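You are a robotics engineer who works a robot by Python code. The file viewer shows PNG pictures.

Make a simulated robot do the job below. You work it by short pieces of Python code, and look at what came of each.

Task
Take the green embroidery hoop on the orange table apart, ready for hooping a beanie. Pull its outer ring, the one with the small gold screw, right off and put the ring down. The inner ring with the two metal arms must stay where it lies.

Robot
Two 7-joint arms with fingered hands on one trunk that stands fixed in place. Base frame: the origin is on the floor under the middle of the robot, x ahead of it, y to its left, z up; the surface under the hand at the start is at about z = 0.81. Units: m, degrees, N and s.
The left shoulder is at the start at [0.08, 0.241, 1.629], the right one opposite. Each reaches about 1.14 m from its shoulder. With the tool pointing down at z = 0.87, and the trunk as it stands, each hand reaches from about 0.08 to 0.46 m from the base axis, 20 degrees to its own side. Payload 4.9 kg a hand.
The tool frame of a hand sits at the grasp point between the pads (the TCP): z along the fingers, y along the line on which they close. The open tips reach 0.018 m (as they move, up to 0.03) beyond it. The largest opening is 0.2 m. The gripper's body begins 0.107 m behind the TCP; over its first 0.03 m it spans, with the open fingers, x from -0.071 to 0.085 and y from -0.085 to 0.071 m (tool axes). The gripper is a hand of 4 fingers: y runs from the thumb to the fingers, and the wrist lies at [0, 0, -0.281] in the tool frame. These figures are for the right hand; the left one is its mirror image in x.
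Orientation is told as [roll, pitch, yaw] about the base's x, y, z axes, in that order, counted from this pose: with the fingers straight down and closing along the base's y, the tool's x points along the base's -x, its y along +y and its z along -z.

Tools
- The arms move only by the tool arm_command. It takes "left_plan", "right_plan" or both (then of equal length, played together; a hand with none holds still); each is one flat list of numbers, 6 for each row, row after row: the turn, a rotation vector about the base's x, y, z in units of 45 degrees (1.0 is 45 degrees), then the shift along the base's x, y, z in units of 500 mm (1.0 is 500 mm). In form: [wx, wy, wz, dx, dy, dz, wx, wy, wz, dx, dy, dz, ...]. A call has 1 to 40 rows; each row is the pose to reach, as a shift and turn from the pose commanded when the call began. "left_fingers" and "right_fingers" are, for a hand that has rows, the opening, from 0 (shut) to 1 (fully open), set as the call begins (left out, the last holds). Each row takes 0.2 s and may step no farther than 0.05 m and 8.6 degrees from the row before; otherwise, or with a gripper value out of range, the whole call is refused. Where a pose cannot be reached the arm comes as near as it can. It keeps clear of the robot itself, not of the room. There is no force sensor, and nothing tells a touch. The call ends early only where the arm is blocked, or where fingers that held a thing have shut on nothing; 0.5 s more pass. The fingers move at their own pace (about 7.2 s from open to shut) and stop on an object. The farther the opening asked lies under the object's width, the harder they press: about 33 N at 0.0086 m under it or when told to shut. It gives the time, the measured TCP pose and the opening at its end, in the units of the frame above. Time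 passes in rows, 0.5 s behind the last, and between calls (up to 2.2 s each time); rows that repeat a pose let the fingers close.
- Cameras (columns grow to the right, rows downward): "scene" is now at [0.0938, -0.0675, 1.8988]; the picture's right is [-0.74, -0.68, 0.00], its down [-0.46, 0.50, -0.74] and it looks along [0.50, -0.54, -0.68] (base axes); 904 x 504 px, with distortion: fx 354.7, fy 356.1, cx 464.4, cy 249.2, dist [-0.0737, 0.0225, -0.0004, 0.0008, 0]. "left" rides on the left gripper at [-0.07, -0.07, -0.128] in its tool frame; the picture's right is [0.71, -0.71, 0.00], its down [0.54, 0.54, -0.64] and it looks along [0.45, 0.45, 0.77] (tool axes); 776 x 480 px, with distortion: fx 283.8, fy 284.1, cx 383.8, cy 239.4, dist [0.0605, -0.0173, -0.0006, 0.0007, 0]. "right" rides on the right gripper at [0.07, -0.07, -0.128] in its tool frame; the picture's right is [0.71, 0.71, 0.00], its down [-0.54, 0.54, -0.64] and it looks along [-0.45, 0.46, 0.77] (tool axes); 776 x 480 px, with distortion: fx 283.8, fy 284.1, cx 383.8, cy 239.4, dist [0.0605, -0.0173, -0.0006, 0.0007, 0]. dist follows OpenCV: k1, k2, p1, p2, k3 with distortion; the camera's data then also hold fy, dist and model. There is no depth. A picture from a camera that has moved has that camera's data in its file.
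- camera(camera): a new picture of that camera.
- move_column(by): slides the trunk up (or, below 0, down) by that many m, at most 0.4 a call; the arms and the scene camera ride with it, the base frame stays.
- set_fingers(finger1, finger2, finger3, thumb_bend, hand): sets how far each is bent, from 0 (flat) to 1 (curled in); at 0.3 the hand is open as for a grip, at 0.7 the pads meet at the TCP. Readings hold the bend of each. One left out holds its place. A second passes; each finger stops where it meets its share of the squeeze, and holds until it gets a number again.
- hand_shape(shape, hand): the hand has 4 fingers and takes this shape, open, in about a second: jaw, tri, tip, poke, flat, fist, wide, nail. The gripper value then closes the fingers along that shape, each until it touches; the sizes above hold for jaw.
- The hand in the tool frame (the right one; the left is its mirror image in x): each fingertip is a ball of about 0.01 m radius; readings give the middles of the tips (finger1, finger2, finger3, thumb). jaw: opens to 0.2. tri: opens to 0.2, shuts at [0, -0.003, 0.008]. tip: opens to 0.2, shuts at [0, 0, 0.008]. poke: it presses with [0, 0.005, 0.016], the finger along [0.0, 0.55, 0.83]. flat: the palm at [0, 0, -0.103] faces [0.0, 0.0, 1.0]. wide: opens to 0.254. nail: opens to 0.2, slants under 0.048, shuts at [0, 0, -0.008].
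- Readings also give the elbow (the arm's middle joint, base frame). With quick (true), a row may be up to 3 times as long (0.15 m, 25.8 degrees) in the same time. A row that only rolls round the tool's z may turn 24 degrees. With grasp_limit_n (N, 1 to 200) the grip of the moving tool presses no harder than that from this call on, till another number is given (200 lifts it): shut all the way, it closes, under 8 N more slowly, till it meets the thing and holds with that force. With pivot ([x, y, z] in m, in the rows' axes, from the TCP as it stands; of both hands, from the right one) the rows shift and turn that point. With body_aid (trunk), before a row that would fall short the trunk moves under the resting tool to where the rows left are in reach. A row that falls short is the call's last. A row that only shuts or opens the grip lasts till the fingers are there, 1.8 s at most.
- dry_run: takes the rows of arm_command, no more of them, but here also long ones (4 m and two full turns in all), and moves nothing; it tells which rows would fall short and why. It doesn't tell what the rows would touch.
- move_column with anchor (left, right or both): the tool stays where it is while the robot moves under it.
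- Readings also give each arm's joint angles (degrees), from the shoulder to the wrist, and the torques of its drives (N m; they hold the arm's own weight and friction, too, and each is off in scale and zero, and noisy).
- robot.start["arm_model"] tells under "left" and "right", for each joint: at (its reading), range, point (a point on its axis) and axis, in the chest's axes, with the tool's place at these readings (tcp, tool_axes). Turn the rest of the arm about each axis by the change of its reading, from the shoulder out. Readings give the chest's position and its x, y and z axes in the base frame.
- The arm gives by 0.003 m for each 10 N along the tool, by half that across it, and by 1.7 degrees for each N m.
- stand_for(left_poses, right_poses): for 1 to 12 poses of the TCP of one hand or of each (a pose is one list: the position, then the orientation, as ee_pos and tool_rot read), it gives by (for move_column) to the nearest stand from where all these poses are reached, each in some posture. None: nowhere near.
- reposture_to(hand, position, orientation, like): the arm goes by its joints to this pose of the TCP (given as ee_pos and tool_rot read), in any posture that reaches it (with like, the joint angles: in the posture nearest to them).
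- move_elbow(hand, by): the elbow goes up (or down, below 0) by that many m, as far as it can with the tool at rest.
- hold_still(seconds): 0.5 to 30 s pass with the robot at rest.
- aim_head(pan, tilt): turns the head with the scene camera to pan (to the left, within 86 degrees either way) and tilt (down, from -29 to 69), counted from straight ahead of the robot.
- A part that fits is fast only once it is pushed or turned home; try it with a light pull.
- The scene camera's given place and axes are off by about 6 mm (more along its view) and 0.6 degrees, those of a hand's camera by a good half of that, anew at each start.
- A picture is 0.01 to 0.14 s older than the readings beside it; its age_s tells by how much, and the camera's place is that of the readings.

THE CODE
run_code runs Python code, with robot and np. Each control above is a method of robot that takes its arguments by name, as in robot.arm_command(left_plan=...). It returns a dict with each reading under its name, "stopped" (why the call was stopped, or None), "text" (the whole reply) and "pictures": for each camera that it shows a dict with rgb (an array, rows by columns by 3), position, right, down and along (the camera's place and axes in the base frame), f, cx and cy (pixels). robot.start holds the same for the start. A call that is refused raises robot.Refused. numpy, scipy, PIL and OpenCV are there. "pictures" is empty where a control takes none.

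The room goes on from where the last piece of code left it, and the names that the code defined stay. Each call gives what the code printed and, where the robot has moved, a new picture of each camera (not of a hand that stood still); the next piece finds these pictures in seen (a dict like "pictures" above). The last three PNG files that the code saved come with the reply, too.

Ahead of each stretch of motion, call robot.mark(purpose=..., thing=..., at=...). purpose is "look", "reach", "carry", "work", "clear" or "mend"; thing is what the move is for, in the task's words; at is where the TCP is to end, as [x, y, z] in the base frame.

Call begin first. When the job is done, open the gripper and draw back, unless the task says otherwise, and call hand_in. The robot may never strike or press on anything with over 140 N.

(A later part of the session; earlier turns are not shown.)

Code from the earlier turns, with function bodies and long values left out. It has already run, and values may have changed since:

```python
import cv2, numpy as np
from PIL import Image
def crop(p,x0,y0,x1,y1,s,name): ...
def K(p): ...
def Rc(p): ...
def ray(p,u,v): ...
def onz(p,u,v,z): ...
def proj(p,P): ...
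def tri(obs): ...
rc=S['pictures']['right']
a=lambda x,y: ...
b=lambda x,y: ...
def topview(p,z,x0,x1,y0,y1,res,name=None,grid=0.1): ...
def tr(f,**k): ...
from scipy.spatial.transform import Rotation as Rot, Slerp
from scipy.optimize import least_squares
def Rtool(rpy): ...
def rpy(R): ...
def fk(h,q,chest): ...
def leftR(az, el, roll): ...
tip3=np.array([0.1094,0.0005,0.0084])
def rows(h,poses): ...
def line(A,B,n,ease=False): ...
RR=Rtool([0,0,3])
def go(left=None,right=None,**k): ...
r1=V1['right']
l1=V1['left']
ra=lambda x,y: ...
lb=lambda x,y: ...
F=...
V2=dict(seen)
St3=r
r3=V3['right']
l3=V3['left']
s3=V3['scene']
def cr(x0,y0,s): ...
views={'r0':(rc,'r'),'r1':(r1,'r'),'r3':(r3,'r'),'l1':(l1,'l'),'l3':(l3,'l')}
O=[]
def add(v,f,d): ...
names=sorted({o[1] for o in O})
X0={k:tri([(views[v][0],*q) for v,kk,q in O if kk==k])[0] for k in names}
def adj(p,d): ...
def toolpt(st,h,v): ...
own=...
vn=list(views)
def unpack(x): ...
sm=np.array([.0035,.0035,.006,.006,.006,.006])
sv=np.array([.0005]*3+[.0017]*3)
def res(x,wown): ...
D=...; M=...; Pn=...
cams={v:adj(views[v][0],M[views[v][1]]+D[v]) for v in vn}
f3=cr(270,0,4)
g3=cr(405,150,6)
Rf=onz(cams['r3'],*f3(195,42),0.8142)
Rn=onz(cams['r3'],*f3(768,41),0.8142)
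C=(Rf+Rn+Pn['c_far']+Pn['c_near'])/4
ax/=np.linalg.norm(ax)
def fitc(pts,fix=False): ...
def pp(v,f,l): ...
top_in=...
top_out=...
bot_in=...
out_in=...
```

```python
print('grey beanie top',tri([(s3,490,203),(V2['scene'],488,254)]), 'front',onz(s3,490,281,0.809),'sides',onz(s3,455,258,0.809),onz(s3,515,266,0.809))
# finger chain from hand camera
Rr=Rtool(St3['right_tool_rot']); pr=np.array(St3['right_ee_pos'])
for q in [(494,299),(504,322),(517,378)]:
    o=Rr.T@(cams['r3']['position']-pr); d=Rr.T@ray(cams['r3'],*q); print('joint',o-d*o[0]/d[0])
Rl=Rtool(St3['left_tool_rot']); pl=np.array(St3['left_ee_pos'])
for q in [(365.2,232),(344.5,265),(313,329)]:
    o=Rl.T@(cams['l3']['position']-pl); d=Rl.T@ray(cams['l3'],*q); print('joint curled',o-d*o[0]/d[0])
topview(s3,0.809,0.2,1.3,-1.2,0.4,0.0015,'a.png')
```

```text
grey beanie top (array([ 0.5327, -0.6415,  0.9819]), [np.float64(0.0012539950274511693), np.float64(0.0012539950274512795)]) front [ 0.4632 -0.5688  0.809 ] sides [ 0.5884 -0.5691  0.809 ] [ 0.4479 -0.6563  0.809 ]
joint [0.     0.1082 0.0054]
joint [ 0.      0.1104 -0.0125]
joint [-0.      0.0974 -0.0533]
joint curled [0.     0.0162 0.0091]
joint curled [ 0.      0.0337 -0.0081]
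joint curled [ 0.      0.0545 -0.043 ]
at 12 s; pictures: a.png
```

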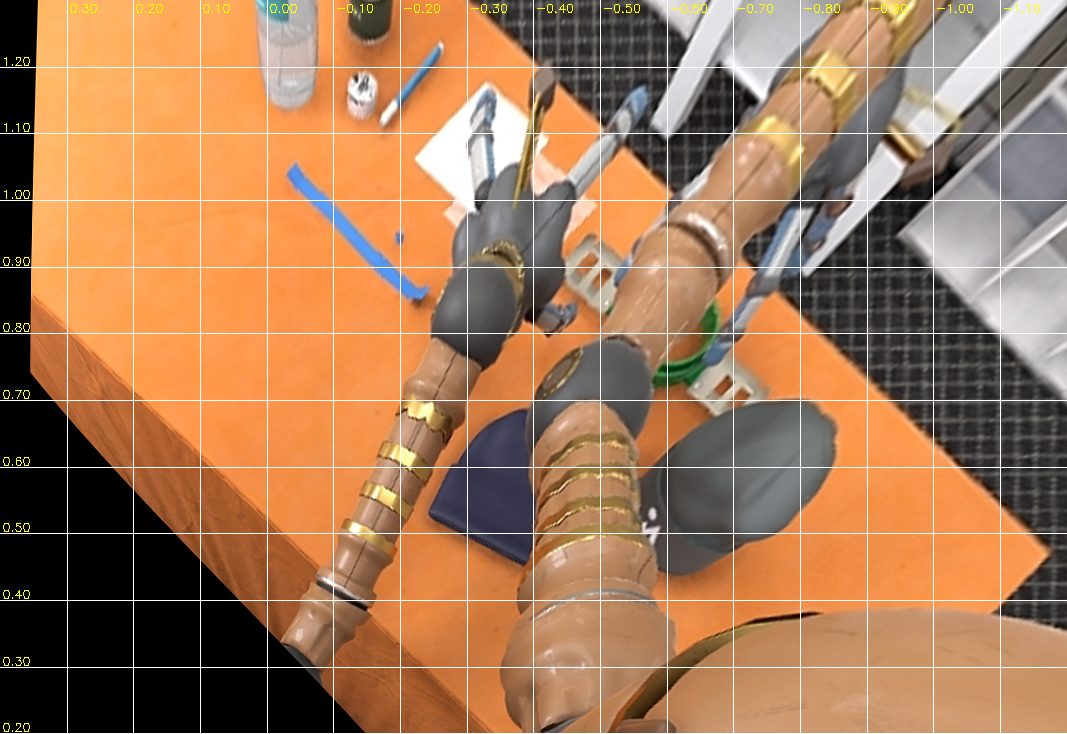

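```python
def handpts(p,R,h,rs):
    sg=1 if h=='right' else -1; dirs=[(sg,0),(0,1),(-sg,0),(0,-1)]; o=[]
    for i,((dx,dy),r_) in enumerate(zip(dirs,rs)):
        s=(0.11-r_)/0.095; ch_=np.array([[0.045,-0.15,0.026],[0.05,-0.105,0.022],[0.097-0.043*s,-0.053+0.01*s,0.017],[0.11-0.077*s,-0.0125+0.005*s,0.016],[r_,0.0165-3.4*(r_-0.06)**2,0.0105]])
        for a_,b_ in zip(ch_[:-1],ch_[1:]):
            for t in np.linspace(0,1,6):
                c=a_*(1-t)+b_*t; o.append([c[0]*dx,c[0]*dy,c[1],c[2],i])
    for z in np.linspace(-0.28,-0.15,5): o.append([0,0,z,0.045,4])
    o.append([0.07*sg,-0.07,-0.128,0.022,5])
    o=np.array(o); o[:,:3]=o[:,:3]@R.T+p; return o
def gap(a_,b_):
    d=np.linalg.norm(a_[:,None,:3]-b_[None,:,:3],axis=2)-a_[:,None,3]-b_[None,:,3]; i,j=np.unravel_index(d.argmin(),d.shape); return round(d.min(),4),int(a_[i,4]),int(b_[j,4])
sh=fk('left',St3['left_joint angles'],np.array(St3['chest position']))[2][1]
G=np.array([0.784,-0.586,0.8365])
for lat in (0.099,0.102):
  P=np.r_[(C+lat*ax)[:2],0.8243]
  for az in (-25,-32,-38):
    for el in (21,25,28):
        R=leftR(az,el,58); t=P-R@tip3; w=t-0.281*R[:,2]; L=handpts(t,R,'left',[.11,.015,.11,.11])
        print(lat,az,el,round(np.linalg.norm(w-sh),3),[gap(L,handpts(G+[0,0,dz],RR,'right',[rr]*4)) for dz,rr in ((0.06,0.11),(0,0.095),(0,0.085),(0.05,0.085))],np.sort(L[:,2]-L[:,3])[[0,1,8]])
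print([(k,round((Pn[k]-C)@ax,4)) for k in ('c_far','riv1','w1a','w1c','w2a','w2c')])
```

```text
0.099 -25 21 0.844 [(np.float64(0.0025), 2, 1), (np.float64(-0.0051), 2, 1), (np.float64(-0.0022), 2, 1), (np.float64(0.0108), 2, 1)] [0.814  0.8144 0.8239]
0.099 -25 25 0.85 [(np.float64(0.0012), 2, 1), (np.float64(-0.0037), 2, 1), (np.float64(-0.0011), 2, 1), (np.float64(0.0099), 2, 1)] [0.8141 0.8147 0.8262]
0.099 -25 28 0.856 [(np.float64(0.0012), 2, 1), (np.float64(-0.0022), 2, 1), (np.float64(0.0002), 2, 1), (np.float64(0.0097), 2, 1)] [0.8141 0.8149 0.8278]
0.099 -32 21 0.848 [(np.float64(0.0103), 2, 1), (np.float64(0.0007), 2, 1), (np.float64(0.0044), 2, 1), (np.float64(0.0167), 2, 1)] [0.814  0.8144 0.8239]
0.099 -32 25 0.854 [(np.float64(0.0092), 2, 1), (np.float64(0.0019), 2, 1), (np.float64(0.0051), 2, 1), (np.float64(0.0158), 2, 1)] [0.8141 0.8147 0.8262]
0.099 -32 28 0.86 [(np.float64(0.0092), 2, 1), (np.float64(0.0031), 2, 1), (np.float64(0.0061), 2, 1), (np.float64(0.0155), 2, 1)] [0.8141 0.8149 0.8278]
0.099 -38 21 0.854 [(np.float64(0.0173), 2, 1), (np.float64(0.0062), 2, 1), (np.float64(0.0101), 2, 1), (np.float64(0.022), 2, 1)] [0.814  0.8144 0.8239]
0.099 -38 25 0.861 [(np.float64(0.0164), 2, 1), (np.float64(0.0072), 2, 1), (np.float64(0.0107), 2, 1), (np.float64(0.0211), 2, 1)] [0.8141 0.8147 0.8262]
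0.099 -38 28 0.867 [(np.float64(0.0162), 2, 1), (np.float64(0.0082), 2, 1), (np.float64(0.0114), 2, 1), (np.float64(0.0207), 2, 1)] [0.8141 0.8149 0.8278]
0.102 -25 21 0.844 [(np.float64(0.0049), 2, 1), (np.float64(-0.0025), 2, 1), (np.float64(0.0007), 2, 1), (np.float64(0.0134), 2, 1)] [0.814  0.8144 0.8239]
0.102 -25 25 0.85 [(np.float64(0.0038), 2, 1), (np.float64(-0.0011), 2, 1), (np.float64(0.0018), 2, 1), (np.float64(0.0126), 2, 1)] [0.8141 0.8147 0.8262]
0.102 -25 28 0.856 [(np.float64(0.0039), 2, 1), (np.float64(0.0003), 2, 1), (np.float64(0.003), 2, 1), (np.float64(0.0125), 2, 1)] [0.8141 0.8149 0.8278]
0.102 -32 21 0.848 [(np.float64(0.0129), 2, 1), (np.float64(0.0034), 2, 1), (np.float64(0.0073), 2, 1), (np.float64(0.0194), 2, 1)] [0.814  0.8144 0.8239]
0.102 -32 25 0.854 [(np.float64(0.012), 2, 1), (np.float64(0.0047), 2, 1), (np.float64(0.008), 2, 1), (np.float64(0.0186), 2, 1)] [0.8141 0.8147 0.8262]
0.102 -32 28 0.86 [(np.float64(0.012), 2, 1), (np.float64(0.0058), 2, 1), (np.float64(0.0089), 2, 1), (np.float64(0.0183), 2, 1)] [0.8141 0.8149 0.8278]
0.102 -38 21 0.854 [(np.float64(0.0201), 2, 1), (np.float64(0.009), 2, 1), (np.float64(0.013), 2, 1), (np.float64(0.0248), 2, 1)] [0.814  0.8144 0.8239]
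0.102 -38 25 0.861 [(np.float64(0.0192), 2, 1), (np.float64(0.01), 2, 1), (np.float64(0.0136), 2, 1), (np.float64(0.0239), 2, 1)] [0.8141 0.8147 0.8262]
0.102 -38 28 0.867 [(np.float64(0.0188), 2, 1), (np.float64(0.0109), 2, 1), (np.float64(0.0142), 2, 1), (np.float64(0.0235), 2, 1)] [0.8141 0.8149 0.8278]
[('c_far', np.float64(0.0829)), ('riv1', np.float64(0.09)), ('w1a', np.float64(0.1114)), ('w1c', np.float64(0.1282)), ('w2a', np.float64(0.1403)), ('w2c', np.float64(0.1584))]
at 12 s; pictures: none, as the robot has not moved
```

```python
cur={h:(np.array(St3[h+'_ee_pos']),Rtool(St3[h+'_tool_rot'])) for h in ('left','right')}
RG=Rtool([0,0,13])
P=np.r_[(C+0.097*ax)[:2],0.8243]; RL=leftR(-32,23,58); tL=P-RL@tip3
print('wrist',np.linalg.norm(tL-0.281*RL[:,2]-sh),np.linalg.norm(tL-[0,0,.01]-0.281*RL[:,2]-sh))
tip0=cur['left'][0]+cur['left'][1]@tip3; print(tip0,P,tL)
def bez(pts,s):
    pts=[np.array(p,float) for p in pts]
    while len(pts)>1: pts=[a_*(1-s)+b_*s for a_,b_ in zip(pts[:-1],pts[1:])]
    return pts[0]
sm_=lambda s:(lambda t:3*t*t-2*t**3)(min(max(s,0),1))
n=12; slL=Slerp([0,1],Rot.from_matrix([cur['left'][1],RL])); slR=Slerp([0,1],Rot.from_matrix([cur['right'][1],RG]))
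Lp=[];Rp=[]
Pend=P+[0,0,0.002]
for i in range(1,n+1):
    s=sm_(i/n); R=slL(sm_(i/(n-3))).as_matrix()
    tp=bez([tip0,tip0+[0.06,-0.04,0],P+0.004*ax+[0,0,0.035],Pend],s); Lp.append((tp-R@tip3,R))
    s2=sm_(i/n); Rp.append((cur['right'][0]*(1-s2)+(G+[0,0,0.001])*s2,slR(sm_(i/(n-4))).as_matrix()))
    rr=max(0.096,0.11-0.014*0.2*i)
    L=handpts(*Lp[-1],'left',[.11,.015,.11,.11]); print(i,tp,gap(L,handpts(*Rp[-1],'right',[rr]*4)),(L[:,2]-L[:,3]).min())
tr(robot.dry_run,left_plan=rows('left',Lp+[(tL-[0,0,0.012],RL)]),right_plan=rows('right',Rp+[(G+[0,0,0.04],RG)]))
```

```text
wrist 0.8505499011132067 0.8533440024672927
[ 0.7627 -0.4191  0.8634] [ 0.8492 -0.5142  0.8243] [ 0.911  -0.4437  0.8813]
1 [ 0.7662 -0.4214  0.8634] (np.float64(0.0433), 2, 1) 0.8531899935769074
2 [ 0.7755 -0.4281  0.8634] (np.float64(0.0372), 2, 1) 0.8531166956934406
3 [ 0.7885 -0.4385  0.863 ] (np.float64(0.0285), 2, 1) 0.8527972388312998
4 [ 0.8031 -0.4516  0.8622] (np.float64(0.0198), 2, 1) 0.8519290328719364
5 [ 0.8173 -0.4661  0.8604] (np.float64(0.0168), 2, 1) 0.8501214314747952
6 [ 0.8295 -0.4805  0.8572] (np.float64(0.0155), 2, 1) 0.8469993739823889
7 [ 0.8388 -0.4932  0.8526] (np.float64(0.0165), 2, 1) 0.8423589642275737
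8 [ 0.8449 -0.503   0.8466] (np.float64(0.0166), 2, 1) 0.8363321008208804
9 [ 0.8481 -0.5094  0.8397] (np.float64(0.0167), 2, 1) 0.8295033646801931
10 [ 0.8493 -0.5127  0.8332] (np.float64(0.0164), 2, 1) 0.8229223362064587
11 [ 0.8493 -0.514   0.8282] (np.float64(0.016), 2, 1) 0.817968543749211
12 [ 0.8492 -0.5142  0.8263] (np.float64(0.0158), 2, 1) 0.8160539326928336
every row is in reach
left fingertips at the last pose, as now bent (base frame): [[0.986, -0.382, 0.918], [0.918, -0.44, 0.852], [0.848, -0.516, 0.811], [0.917, -0.518, 0.95]]
right fingertips at the last pose, as now bent (base frame): [[0.678, -0.61, 0.868], [0.759, -0.479, 0.868], [0.89, -0.561, 0.868], [0.809, -0.692, 0.868]]
at 12 s; pictures: scene
```

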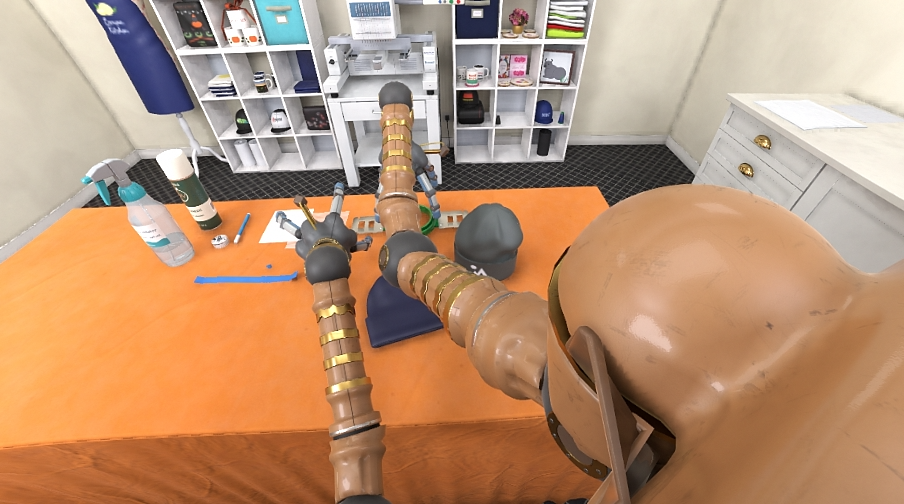

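```python
robot.mark(purpose='reach',thing='outer ring (right hand) and metal arm of the inner ring (left hand)',at=[float(x) for x in Rp[-1][0]])
St4=go(left=Lp,right=Rp,right_fingers=0.86)
print(toolpt(St4,'left',St4['left_fingertips'][2]),[toolpt(St4,'right',f) for f in St4['right_fingertips']])
```

```text
t: 15.1
left_ee_pos: [0.9115, -0.445, 0.8824]
left_tool_rot: [-63.1, -29.0, 43.8]
left_opening: 0.1402
left_shape: fingers
left_bend: [0.3, 0.68, 0.3, 0.32]
left_fingertips: [[-0.11, -0.0005, 0.0081], [-0.0002, 0.0148, 0.0097], [0.1093, -0.0013, 0.0087], [-0.0002, -0.1095, 0.008]]
left_joint angles: [-49.7, 60.4, 28.5, 33.1, -29.6, -23.4, 153.7]
left_joint torques: [-0.77, 40.51, -2.84, 11.44, -0.14, 1.44, -0.28]
left_elbow: [0.3605, -0.0563, 1.0318]
right_ee_pos: [0.7835, -0.5848, 0.8373]
right_tool_rot: [0.1, 0.4, 13.3]
right_opening: 0.1725
right_shape: jaw
right_bend: [0.36, 0.36, 0.36, 0.36]
right_fingertips: [[0.095, 0.0002, 0.0086], [0.0002, 0.0955, 0.0082], [-0.0959, 0.0003, 0.0091], [-0.0007, -0.0946, 0.0086]]
right_joint angles: [12.1, 56.7, 29.3, 60.6, -26.2, -111.4, -142.7]
right_joint torques: [0.87, 40.66, -5.98, 11.03, -0.1, -0.03, 0.14]
right_elbow: [0.4616, -0.3423, 1.0085]
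left joints allow a turn about the tool's z of: [360.0, -200.0]
right joints allow a turn about the tool's z of: [330.0, -50.0]
trunk travel left (down, up): [-0.24, 0.6]
chest position: [0.0066, -0.0032, 1.2223]
chest axes: [[1.0, 0.0001, -0.0051], [-0.0001, 1.0, 0.0029], [0.0051, -0.0029, 1.0]]
head pan, tilt: [-47.5, 42.5]
[ 0.8493 -0.5163  0.827 ] [array([ 0.6909, -0.6065,  0.8294]), array([ 0.7613, -0.4919,  0.8293]), array([ 0.8767, -0.5624,  0.8275]), array([ 0.8059, -0.6767,  0.8285])]
at 15 s; pictures: scene, right, left
```

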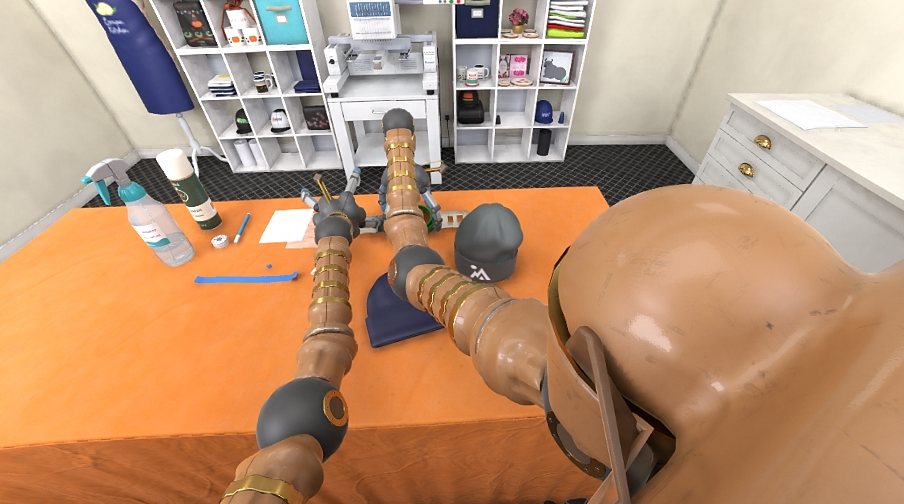

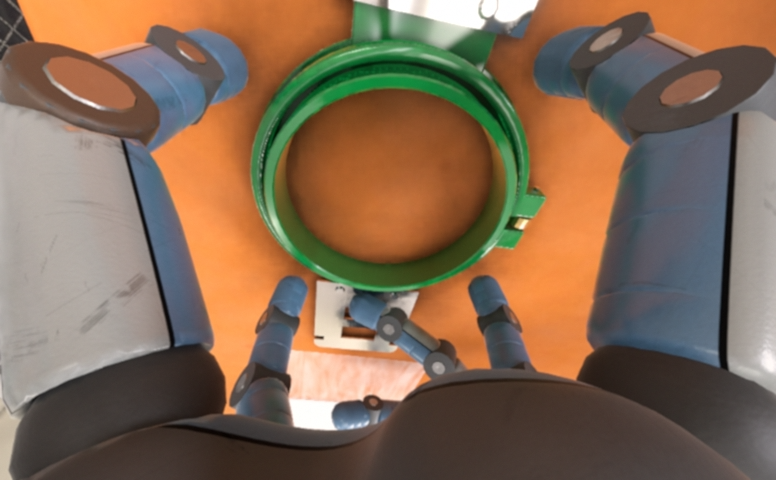

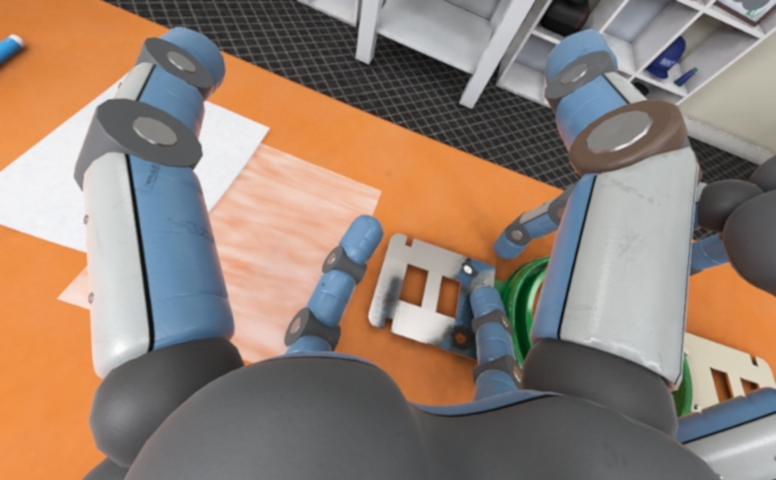

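```python
V4=dict(seen)
def overlay(p,c,x0,y0,x1,y1,s,name,st,circles=None):
    q=adj(p,M[c]); im=np.array(Image.fromarray(p['rgb']).crop((x0,y0,x1,y1)).resize(((x1-x0)*s,(y1-y0)*s),Image.BICUBIC))
    def dots(Ps,col,rad=1):
        for u,v in proj(q,Ps): cv2.circle(im,(int((u+.5-x0)*s),int((v+.5-y0)*s)),rad,col,-1)
    th=np.linspace(0,2*np.pi,73)
    for cx,cy,z,r_,col in circles or [(C[0],C[1],0.8314,0.061,(255,0,0)),(C[0],C[1],0.809,0.061,(0,0,255)),(C[0],C[1],0.825,0.075,(255,255,0))]:
        dots(np.c_[cx+r_*np.cos(th),cy+r_*np.sin(th),np.full(73,z)],col,2)
    dots(np.array([Pn[k] for k in names if k[0] in 'cwrpq']+[Rf,Rn]),(255,0,255),3)
    dots(np.array([toolpt(st,h,f) for h in ('left','right') for f in st[h+'_fingertips'][1:3]]+([toolpt(st,'right',st['right_fingertips'][i]) for i in (0,3)] if c=='r' else [])),(0,255,255),3)
    Image.fromarray(im).save(name)
overlay(V4['right'],'r',190,0,590,400,3,'a.png',St4); overlay(V4['left'],'l',350,190,570,400,5,'b.png',St4)
```

```text
at 15 s; pictures: a.png, b.png
```

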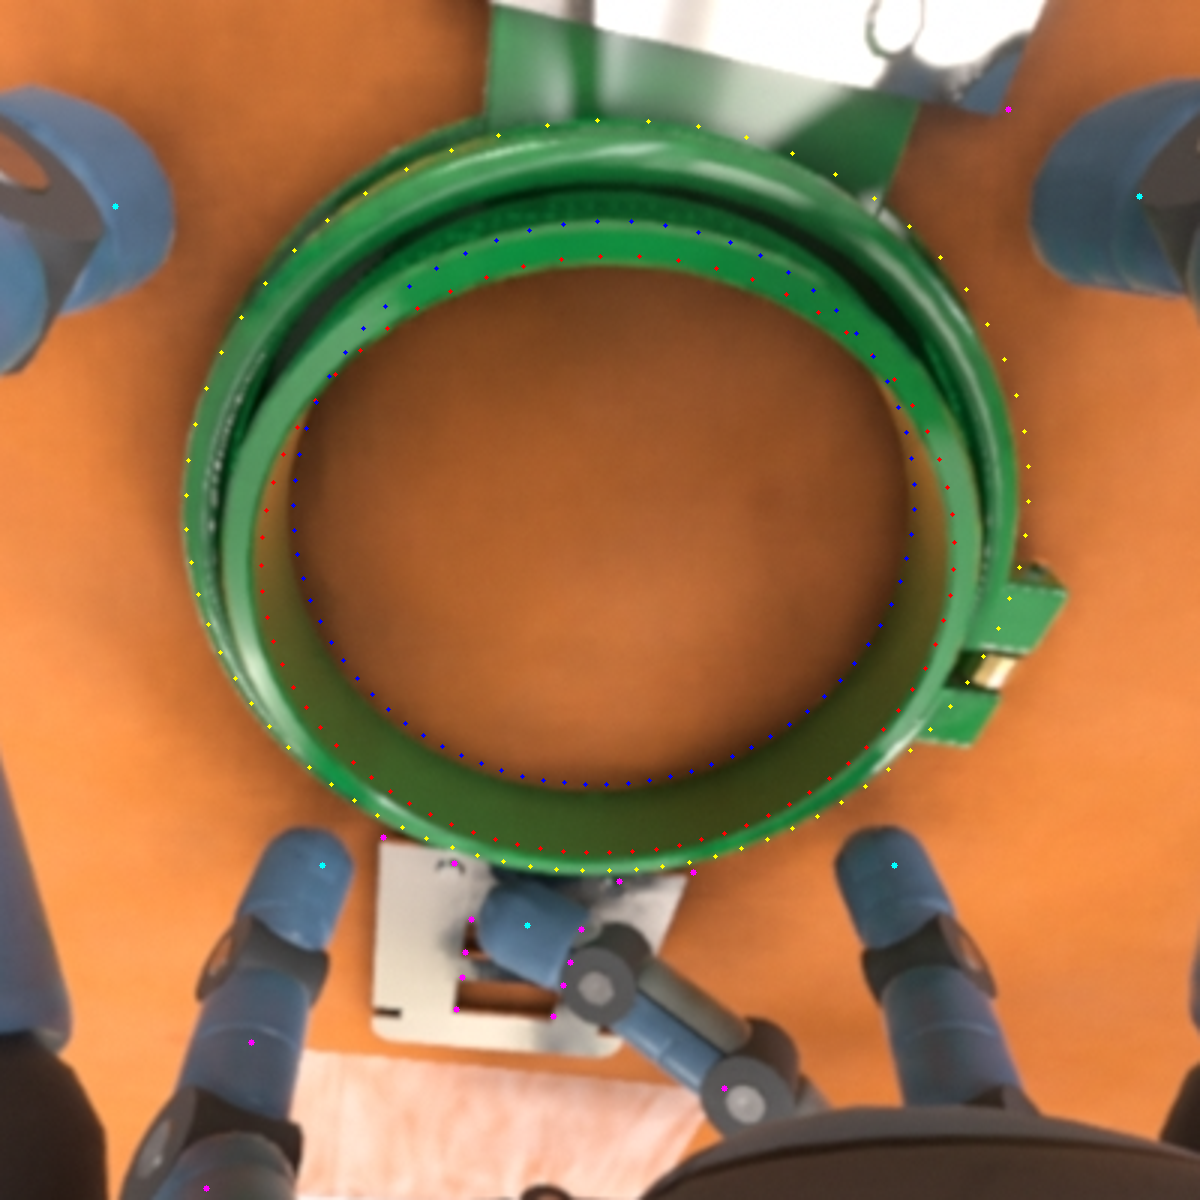

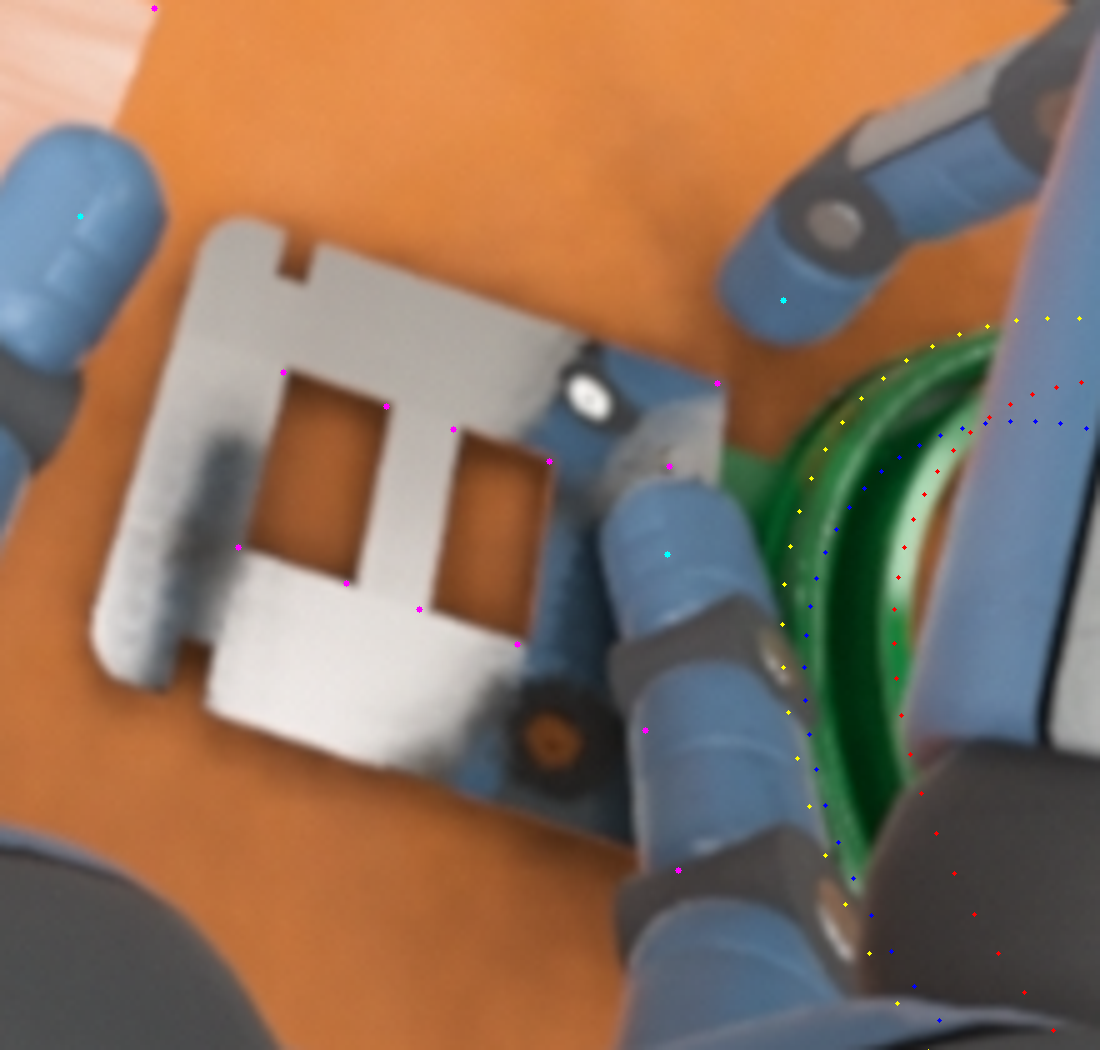

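```python
pL,_=cur['left']; pR,_=cur['right']
dL=np.array([0,0,-0.009]); dR=np.array([0.001,-0.0012,-0.0062])
Lp=[(pL+dL*min(1,i/4)+0.001*ax,RL) for i in range(1,7)]
Rp=[(pR+dR*min(1,i/2),RG) for i in range(1,7)]
robot.mark(purpose='reach',thing='outer ring, with the inner ring held down by its metal arm',at=[float(x) for x in Rp[-1][0]])
St5=go(left=Lp,right=Rp,right_fingers=0.69)
print(toolpt(St5,'left',St5['left_fingertips'][2]),[toolpt(St5,'right',f) for f in St5['right_fingertips']])
```

```text
t: 16.7
left_ee_pos: [0.9129, -0.4468, 0.8752]
left_tool_rot: [-63.5, -28.1, 44.0]
left_opening: 0.1403
left_shape: fingers
left_bend: [0.3, 0.68, 0.31, 0.32]
left_fingertips: [[-0.11, -0.0005, 0.0081], [-0.0002, 0.0148, 0.0097], [0.1072, -0.0065, 0.0084], [-0.0002, -0.1095, 0.008]]
left_joint angles: [-48.9, 61.2, 28.8, 30.4, -29.8, -21.4, 154.4]
left_joint torques: [-0.88, 36.25, -2.76, 9.9, -0.46, 0.57, -0.55]
left_elbow: [0.3641, -0.0538, 1.0387]
right_ee_pos: [0.7853, -0.586, 0.8318]
right_tool_rot: [0.0, 0.4, 13.3]
right_opening: 0.1407
right_shape: jaw
right_bend: [0.42, 0.42, 0.42, 0.42]
right_fingertips: [[0.0807, -0.0021, 0.0075], [0.0, 0.0783, 0.0084], [-0.0791, -0.0006, 0.0076], [0.0004, -0.0808, 0.0093]]
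right_joint angles: [12.3, 56.6, 29.3, 59.9, -26.0, -110.6, -142.5]
right_joint torques: [0.17, 39.49, -6.18, 11.68, -0.09, -0.09, 0.13]
right_elbow: [0.4611, -0.3434, 1.0049]
left joints allow a turn about the tool's z of: [360.0, -200.0]
right joints allow a turn about the tool's z of: [330.0, -50.0]
trunk travel left (down, up): [-0.24, 0.6]
chest position: [0.0057, -0.004, 1.2226]
chest axes: [[1.0, 0.0, -0.0046], [0.0, 1.0, 0.0026], [0.0046, -0.0026, 1.0]]
head pan, tilt: [-47.5, 42.5]
[ 0.8514 -0.5207  0.8265] [array([ 0.7072, -0.6066,  0.8249]), array([ 0.7672, -0.5098,  0.8234]), array([ 0.8624, -0.5684,  0.8236]), array([ 0.8034, -0.6647,  0.8225])]
at 17 s; pictures: scene, right, left
```

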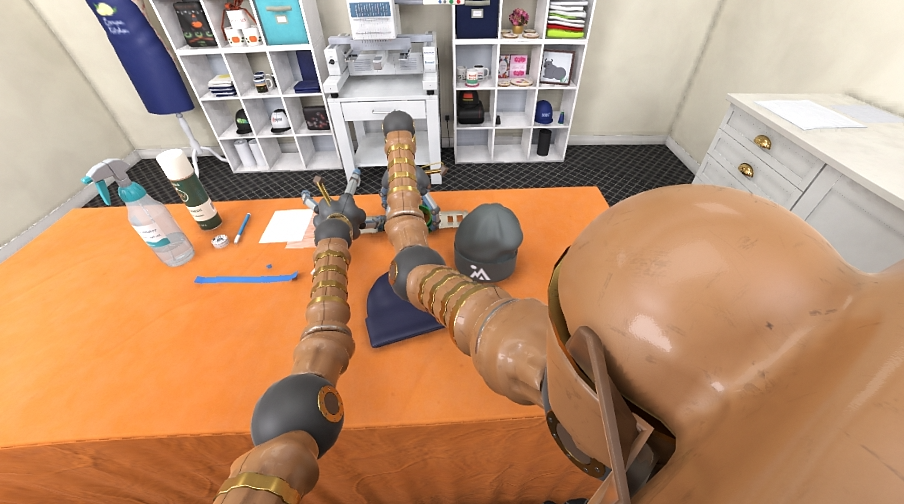

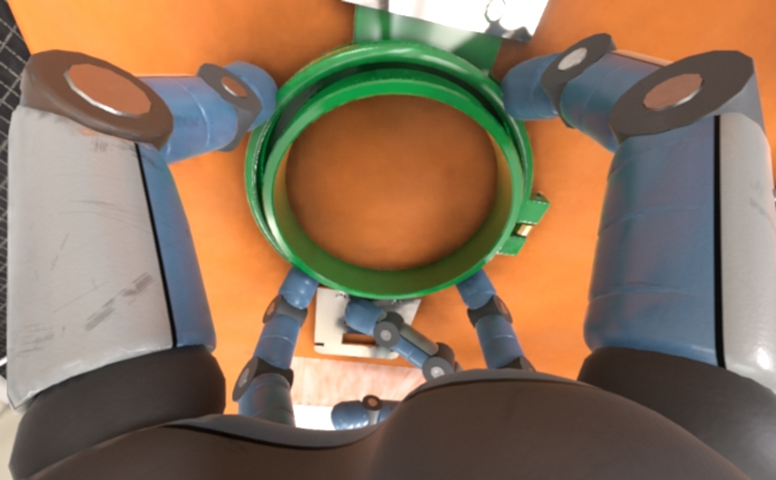

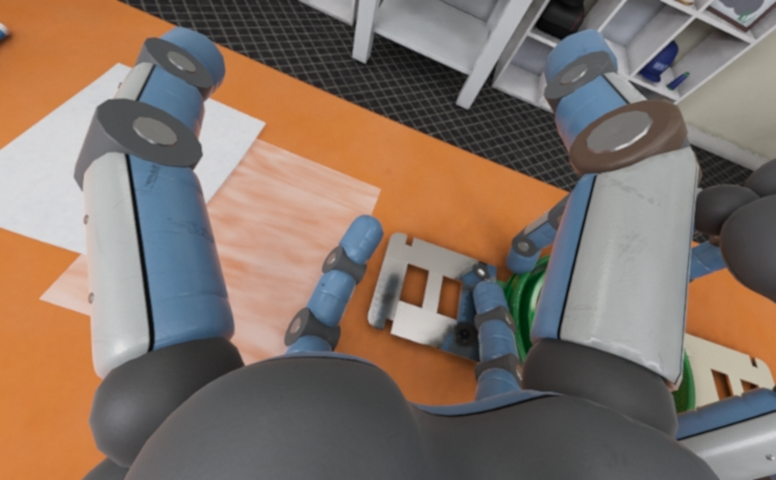

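```python
V5=dict(seen)
overlay(V5['right'],'r',190,0,590,400,3,'a.png',St5); overlay(V5['left'],'l',420,200,570,400,6,'b.png',St5)
def force(h,st,ref,pt):
    q=np.array(st[h+'_joint angles']); c=np.array(st['chest position'])
    f=lambda q:(lambda o:o[0]+o[1]@pt)(fk(h,q,c))
    J=np.array([(f(q+np.eye(7)[i]*0.01)-f(q))/np.radians(0.01) for i in range(7)])
    dt=np.array(st[h+'_joint torques'])-np.array(ref[h+'_joint torques']); w=1/np.array([.4,.8,.3,.3,.1,.1,.1])
    return np.linalg.lstsq(J*w[:,None],-dt*w,rcond=None)[0]
print(force('left',St5,St4,tip3),force('right',St5,St4,np.zeros(3)))
```

```text
[ 1.1422 -1.216   2.4823] [ 0.0852 -0.3523 -0.7369]
at 17 s; pictures: a.png, b.png
```

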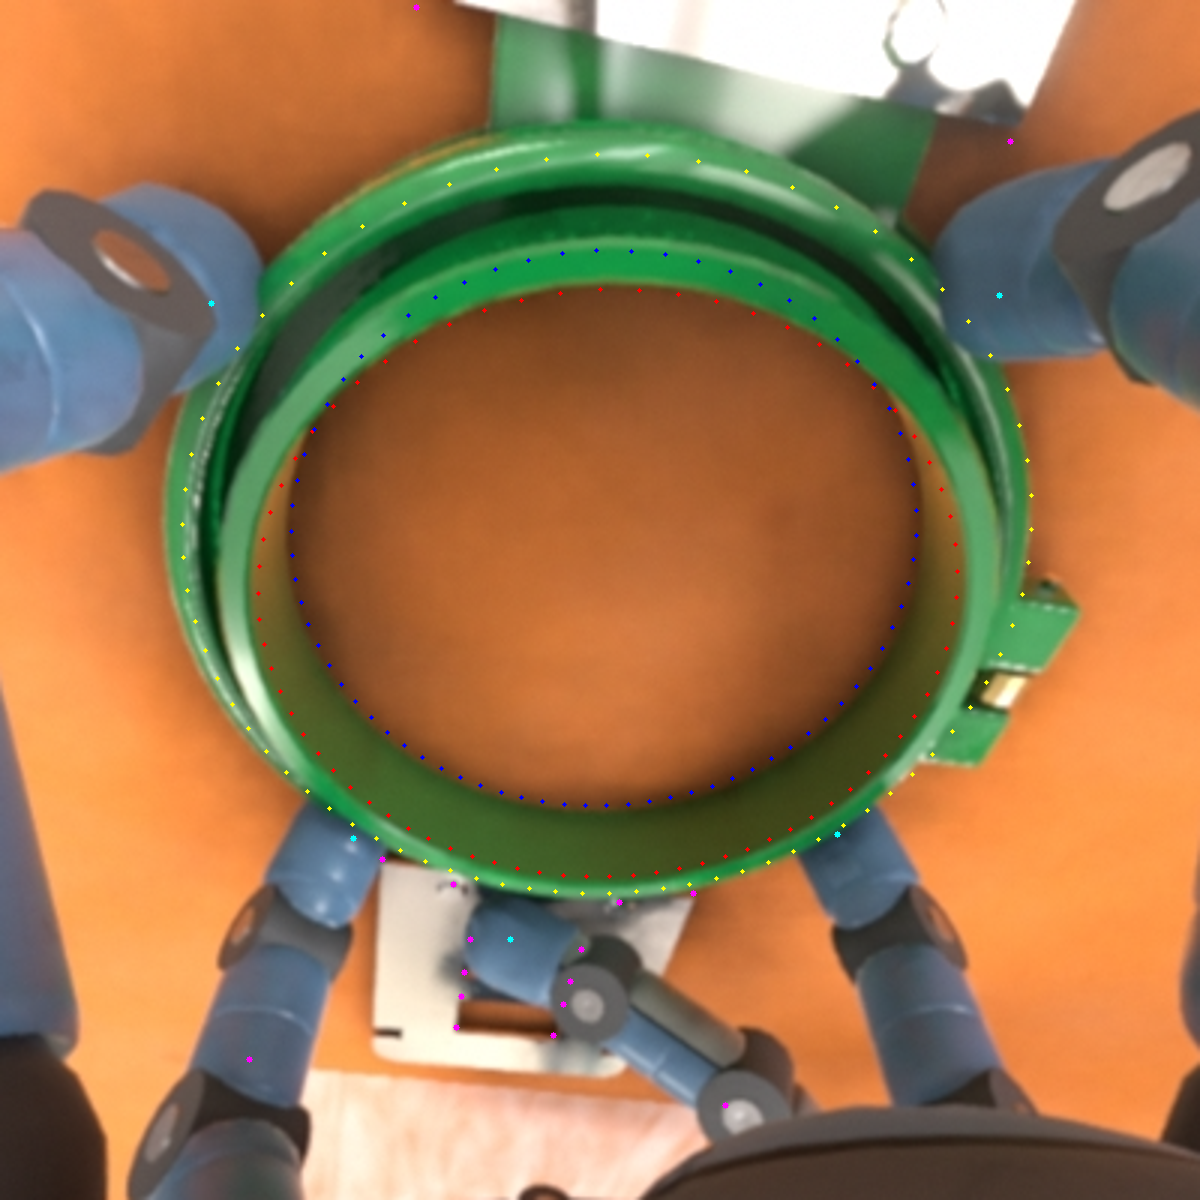

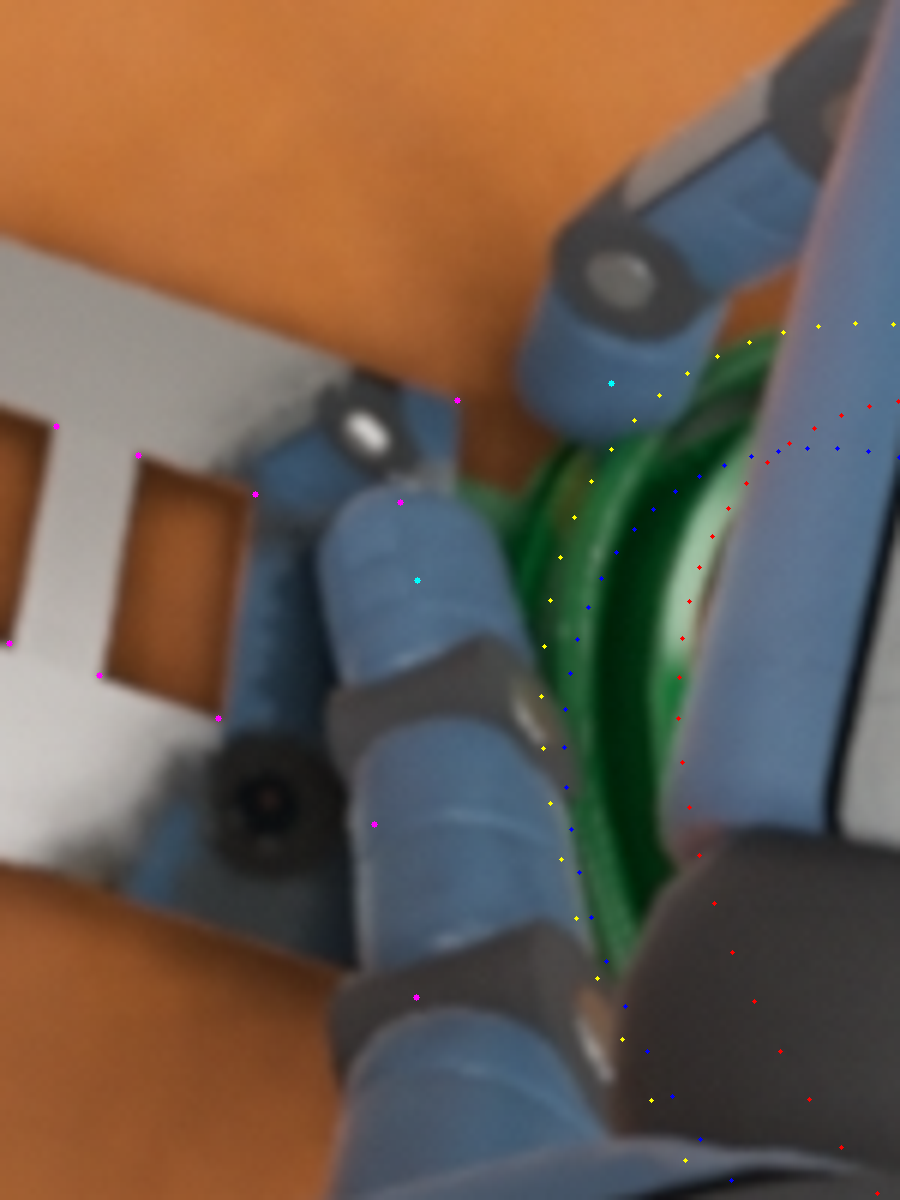

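```python
r5=V5['right'];l5=V5['left']
def cim(p,x0,y0,x1,y1,s): return np.array(Image.fromarray(p['rgb']).crop((x0,y0,x1,y1)).resize(((x1-x0)*s,(y1-y0)*s),Image.LANCZOS))
Image.fromarray(np.vstack([np.hstack([cim(r5,225,50,315,150,6),cim(r5,465,45,555,145,6)]),np.hstack([cim(r5,255,230,345,330,6),cim(r5,435,230,525,330,6)])])).save('a.png')
Image.fromarray(np.hstack([cim(V4['left'],660,310,776,440,5),cim(l5,660,310,776,440,5)])).save('b.png')
Image.fromarray(np.vstack([cim(V4['scene'],350,185,480,245,9),cim(V5['scene'],350,185,480,245,9)])).save('c.png')
```

```text
at 17 s; pictures: a.png, b.png, c.png
```

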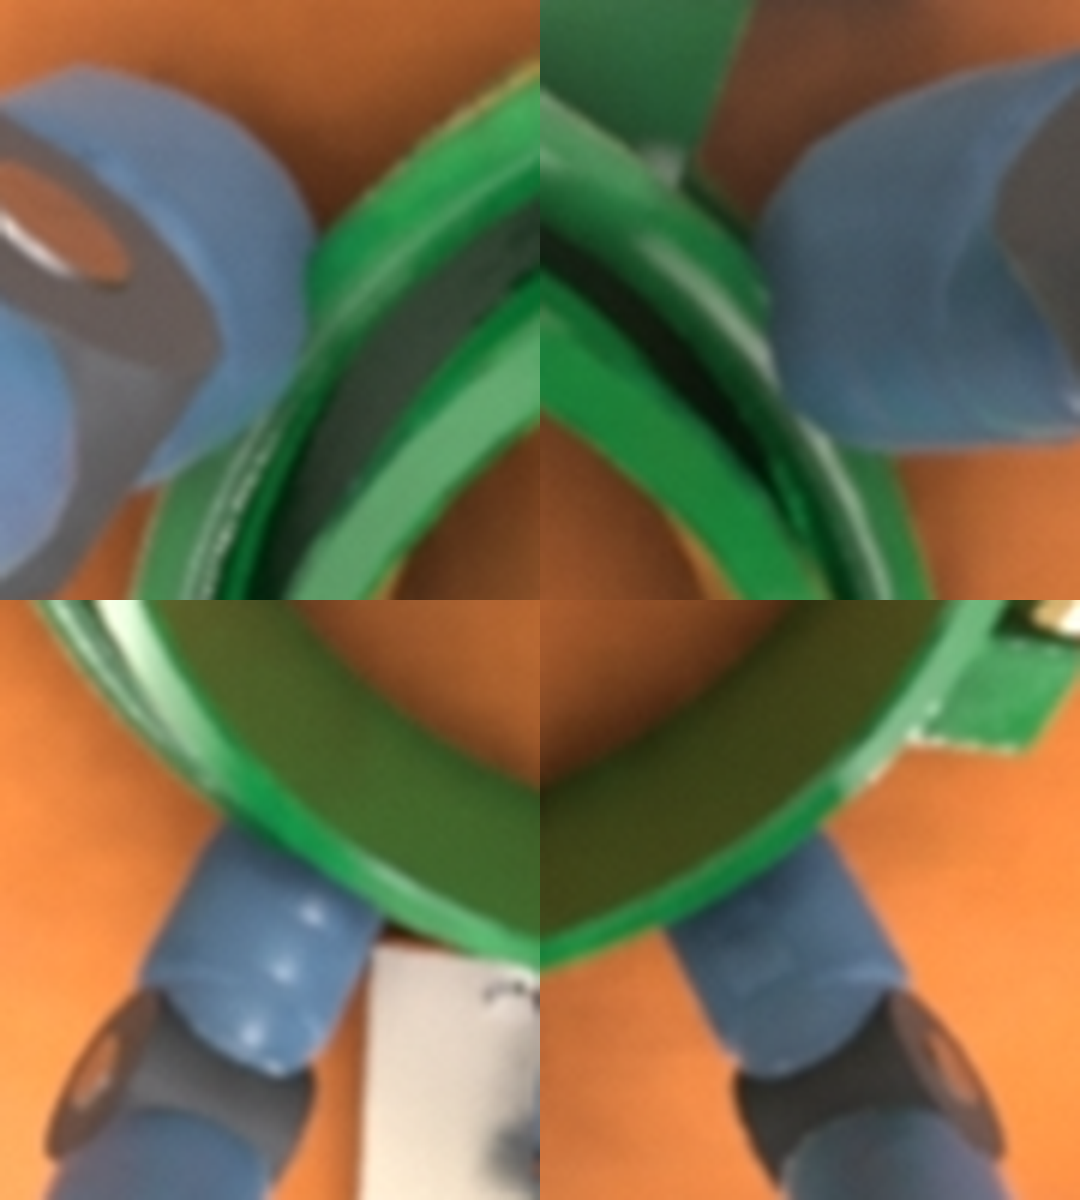

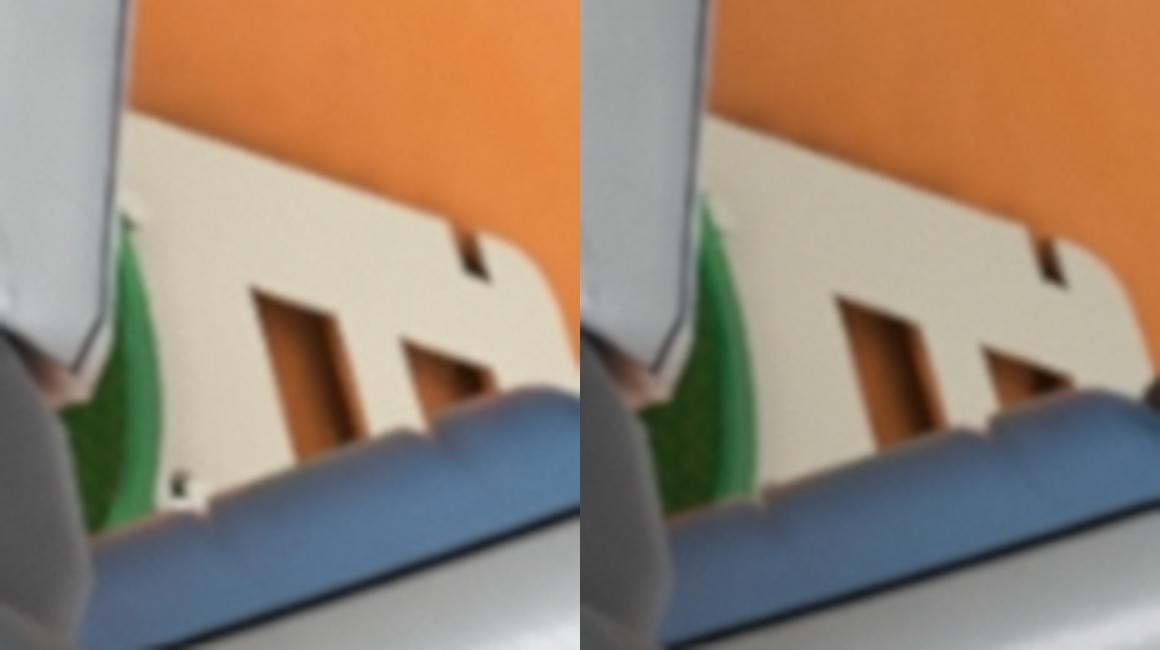

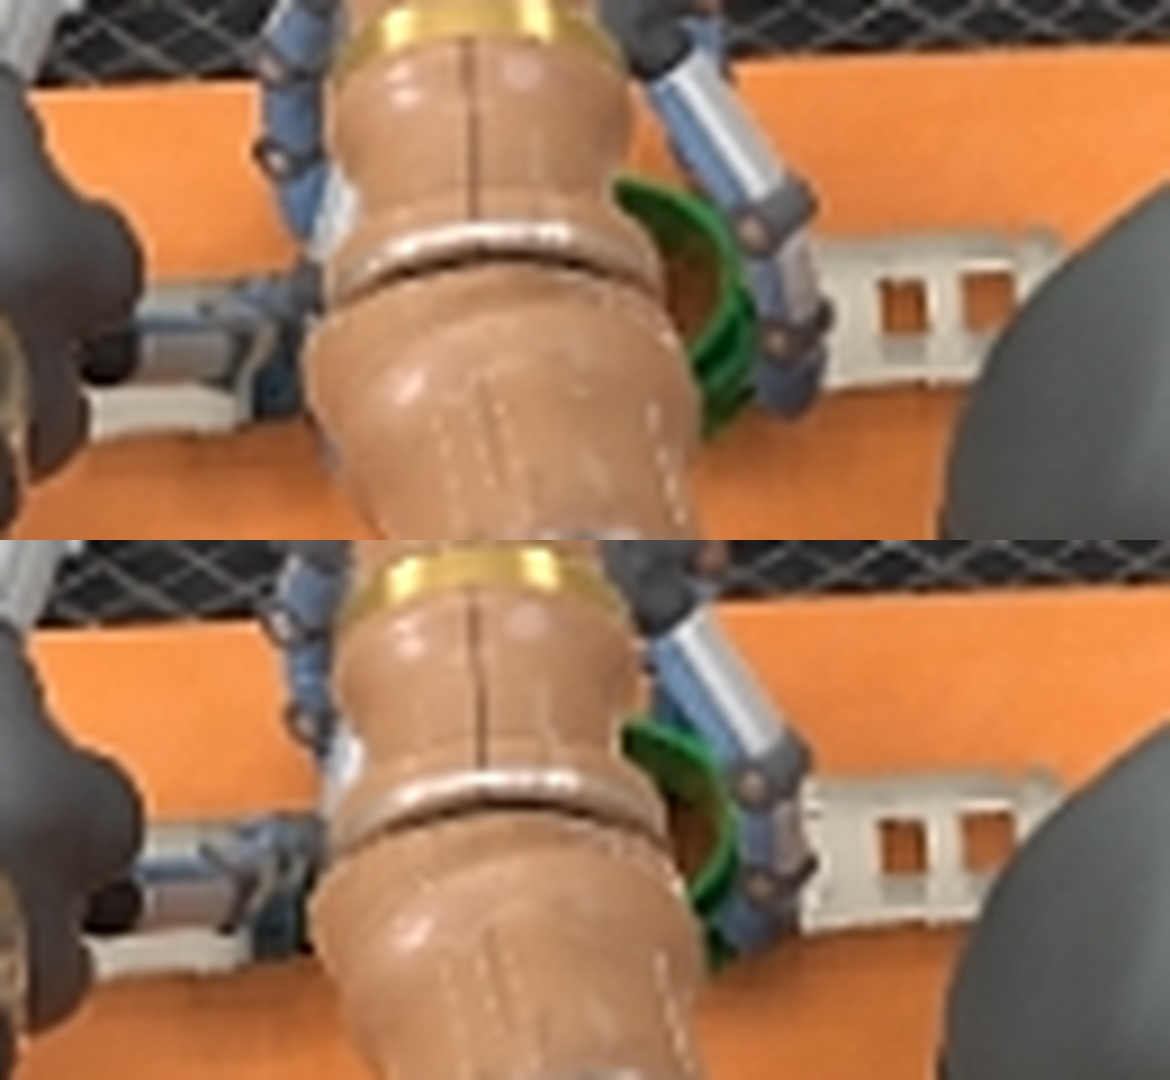

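```python
pL,_=cur['left']; pR,_=cur['right']
zs=[0.002,0.005,0.009,0.013,0.017]
Rp=[(pR+[0,0,z]+0.001*ax*min(1,(i+1)/2),RG) for i,z in enumerate(zs)]
Lp=[(pL+np.array([-0.001,0.002,-0.003])*min(1,(i+1)/2),RL) for i in range(5)]
robot.mark(purpose='work',thing='outer ring',at=[float(x) for x in Rp[-1][0]])
St6=go(left=Lp,right=Rp)
print(force('left',St6,St4,tip3),force('right',St6,St4,np.zeros(3)))
V6=St6['pictures']; print(V6.keys())
if 'right' in V6: overlay(V6['right'],'r',190,0,590,400,3,'a.png',St6)
if 'left' in V6: overlay(V6['left'],'l',420,200,570,400,6,'b.png',St6)
```

```text
t: 18.6
left_ee_pos: [0.9107, -0.4445, 0.8736]
left_tool_rot: [-64.0, -28.0, 44.7]
left_opening: 0.1403
left_shape: fingers
left_bend: [0.3, 0.68, 0.31, 0.32]
left_fingertips: [[-0.11, -0.0005, 0.0081], [-0.0002, 0.0148, 0.0097], [0.1059, -0.0078, 0.0086], [-0.0002, -0.1095, 0.008]]
left_joint angles: [-49.4, 60.3, 29.0, 32.0, -30.3, -21.5, 155.3]
left_joint torques: [1.74, 34.85, -2.53, 9.98, -0.79, 0.0, -0.71]
left_elbow: [0.3588, -0.0559, 1.0331]
right_ee_pos: [0.7858, -0.5857, 0.8477]
right_tool_rot: [0.1, 0.4, 13.3]
right_opening: 0.141
right_shape: jaw
right_bend: [0.41, 0.42, 0.42, 0.42]
right_fingertips: [[0.0807, -0.0021, 0.0075], [0.0, 0.0783, 0.0084], [-0.0791, -0.0006, 0.0076], [0.0006, -0.0823, 0.0075]]
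right_joint angles: [12.4, 57.5, 28.8, 60.3, -26.1, -112.1, -142.6]
right_joint torques: [0.99, 40.98, -6.11, 11.63, 0.02, 0.0, 0.16]
right_elbow: [0.4622, -0.3455, 1.0154]
left joints allow a turn about the tool's z of: [360.0, -210.0]
right joints allow a turn about the tool's z of: [330.0, -50.0]
trunk travel left (down, up): [-0.24, 0.6]
chest position: [0.0059, -0.0043, 1.2226]
chest axes: [[1.0, 0.0, -0.0048], [0.0, 1.0, 0.0029], [0.0048, -0.0029, 1.0]]
head pan, tilt: [-47.5, 42.5]
[ 2.867  -5.8234  1.9212] [-0.2404 -0.0667 -1.1025]
dict_keys([])
at 19 s; pictures: scene, right
```

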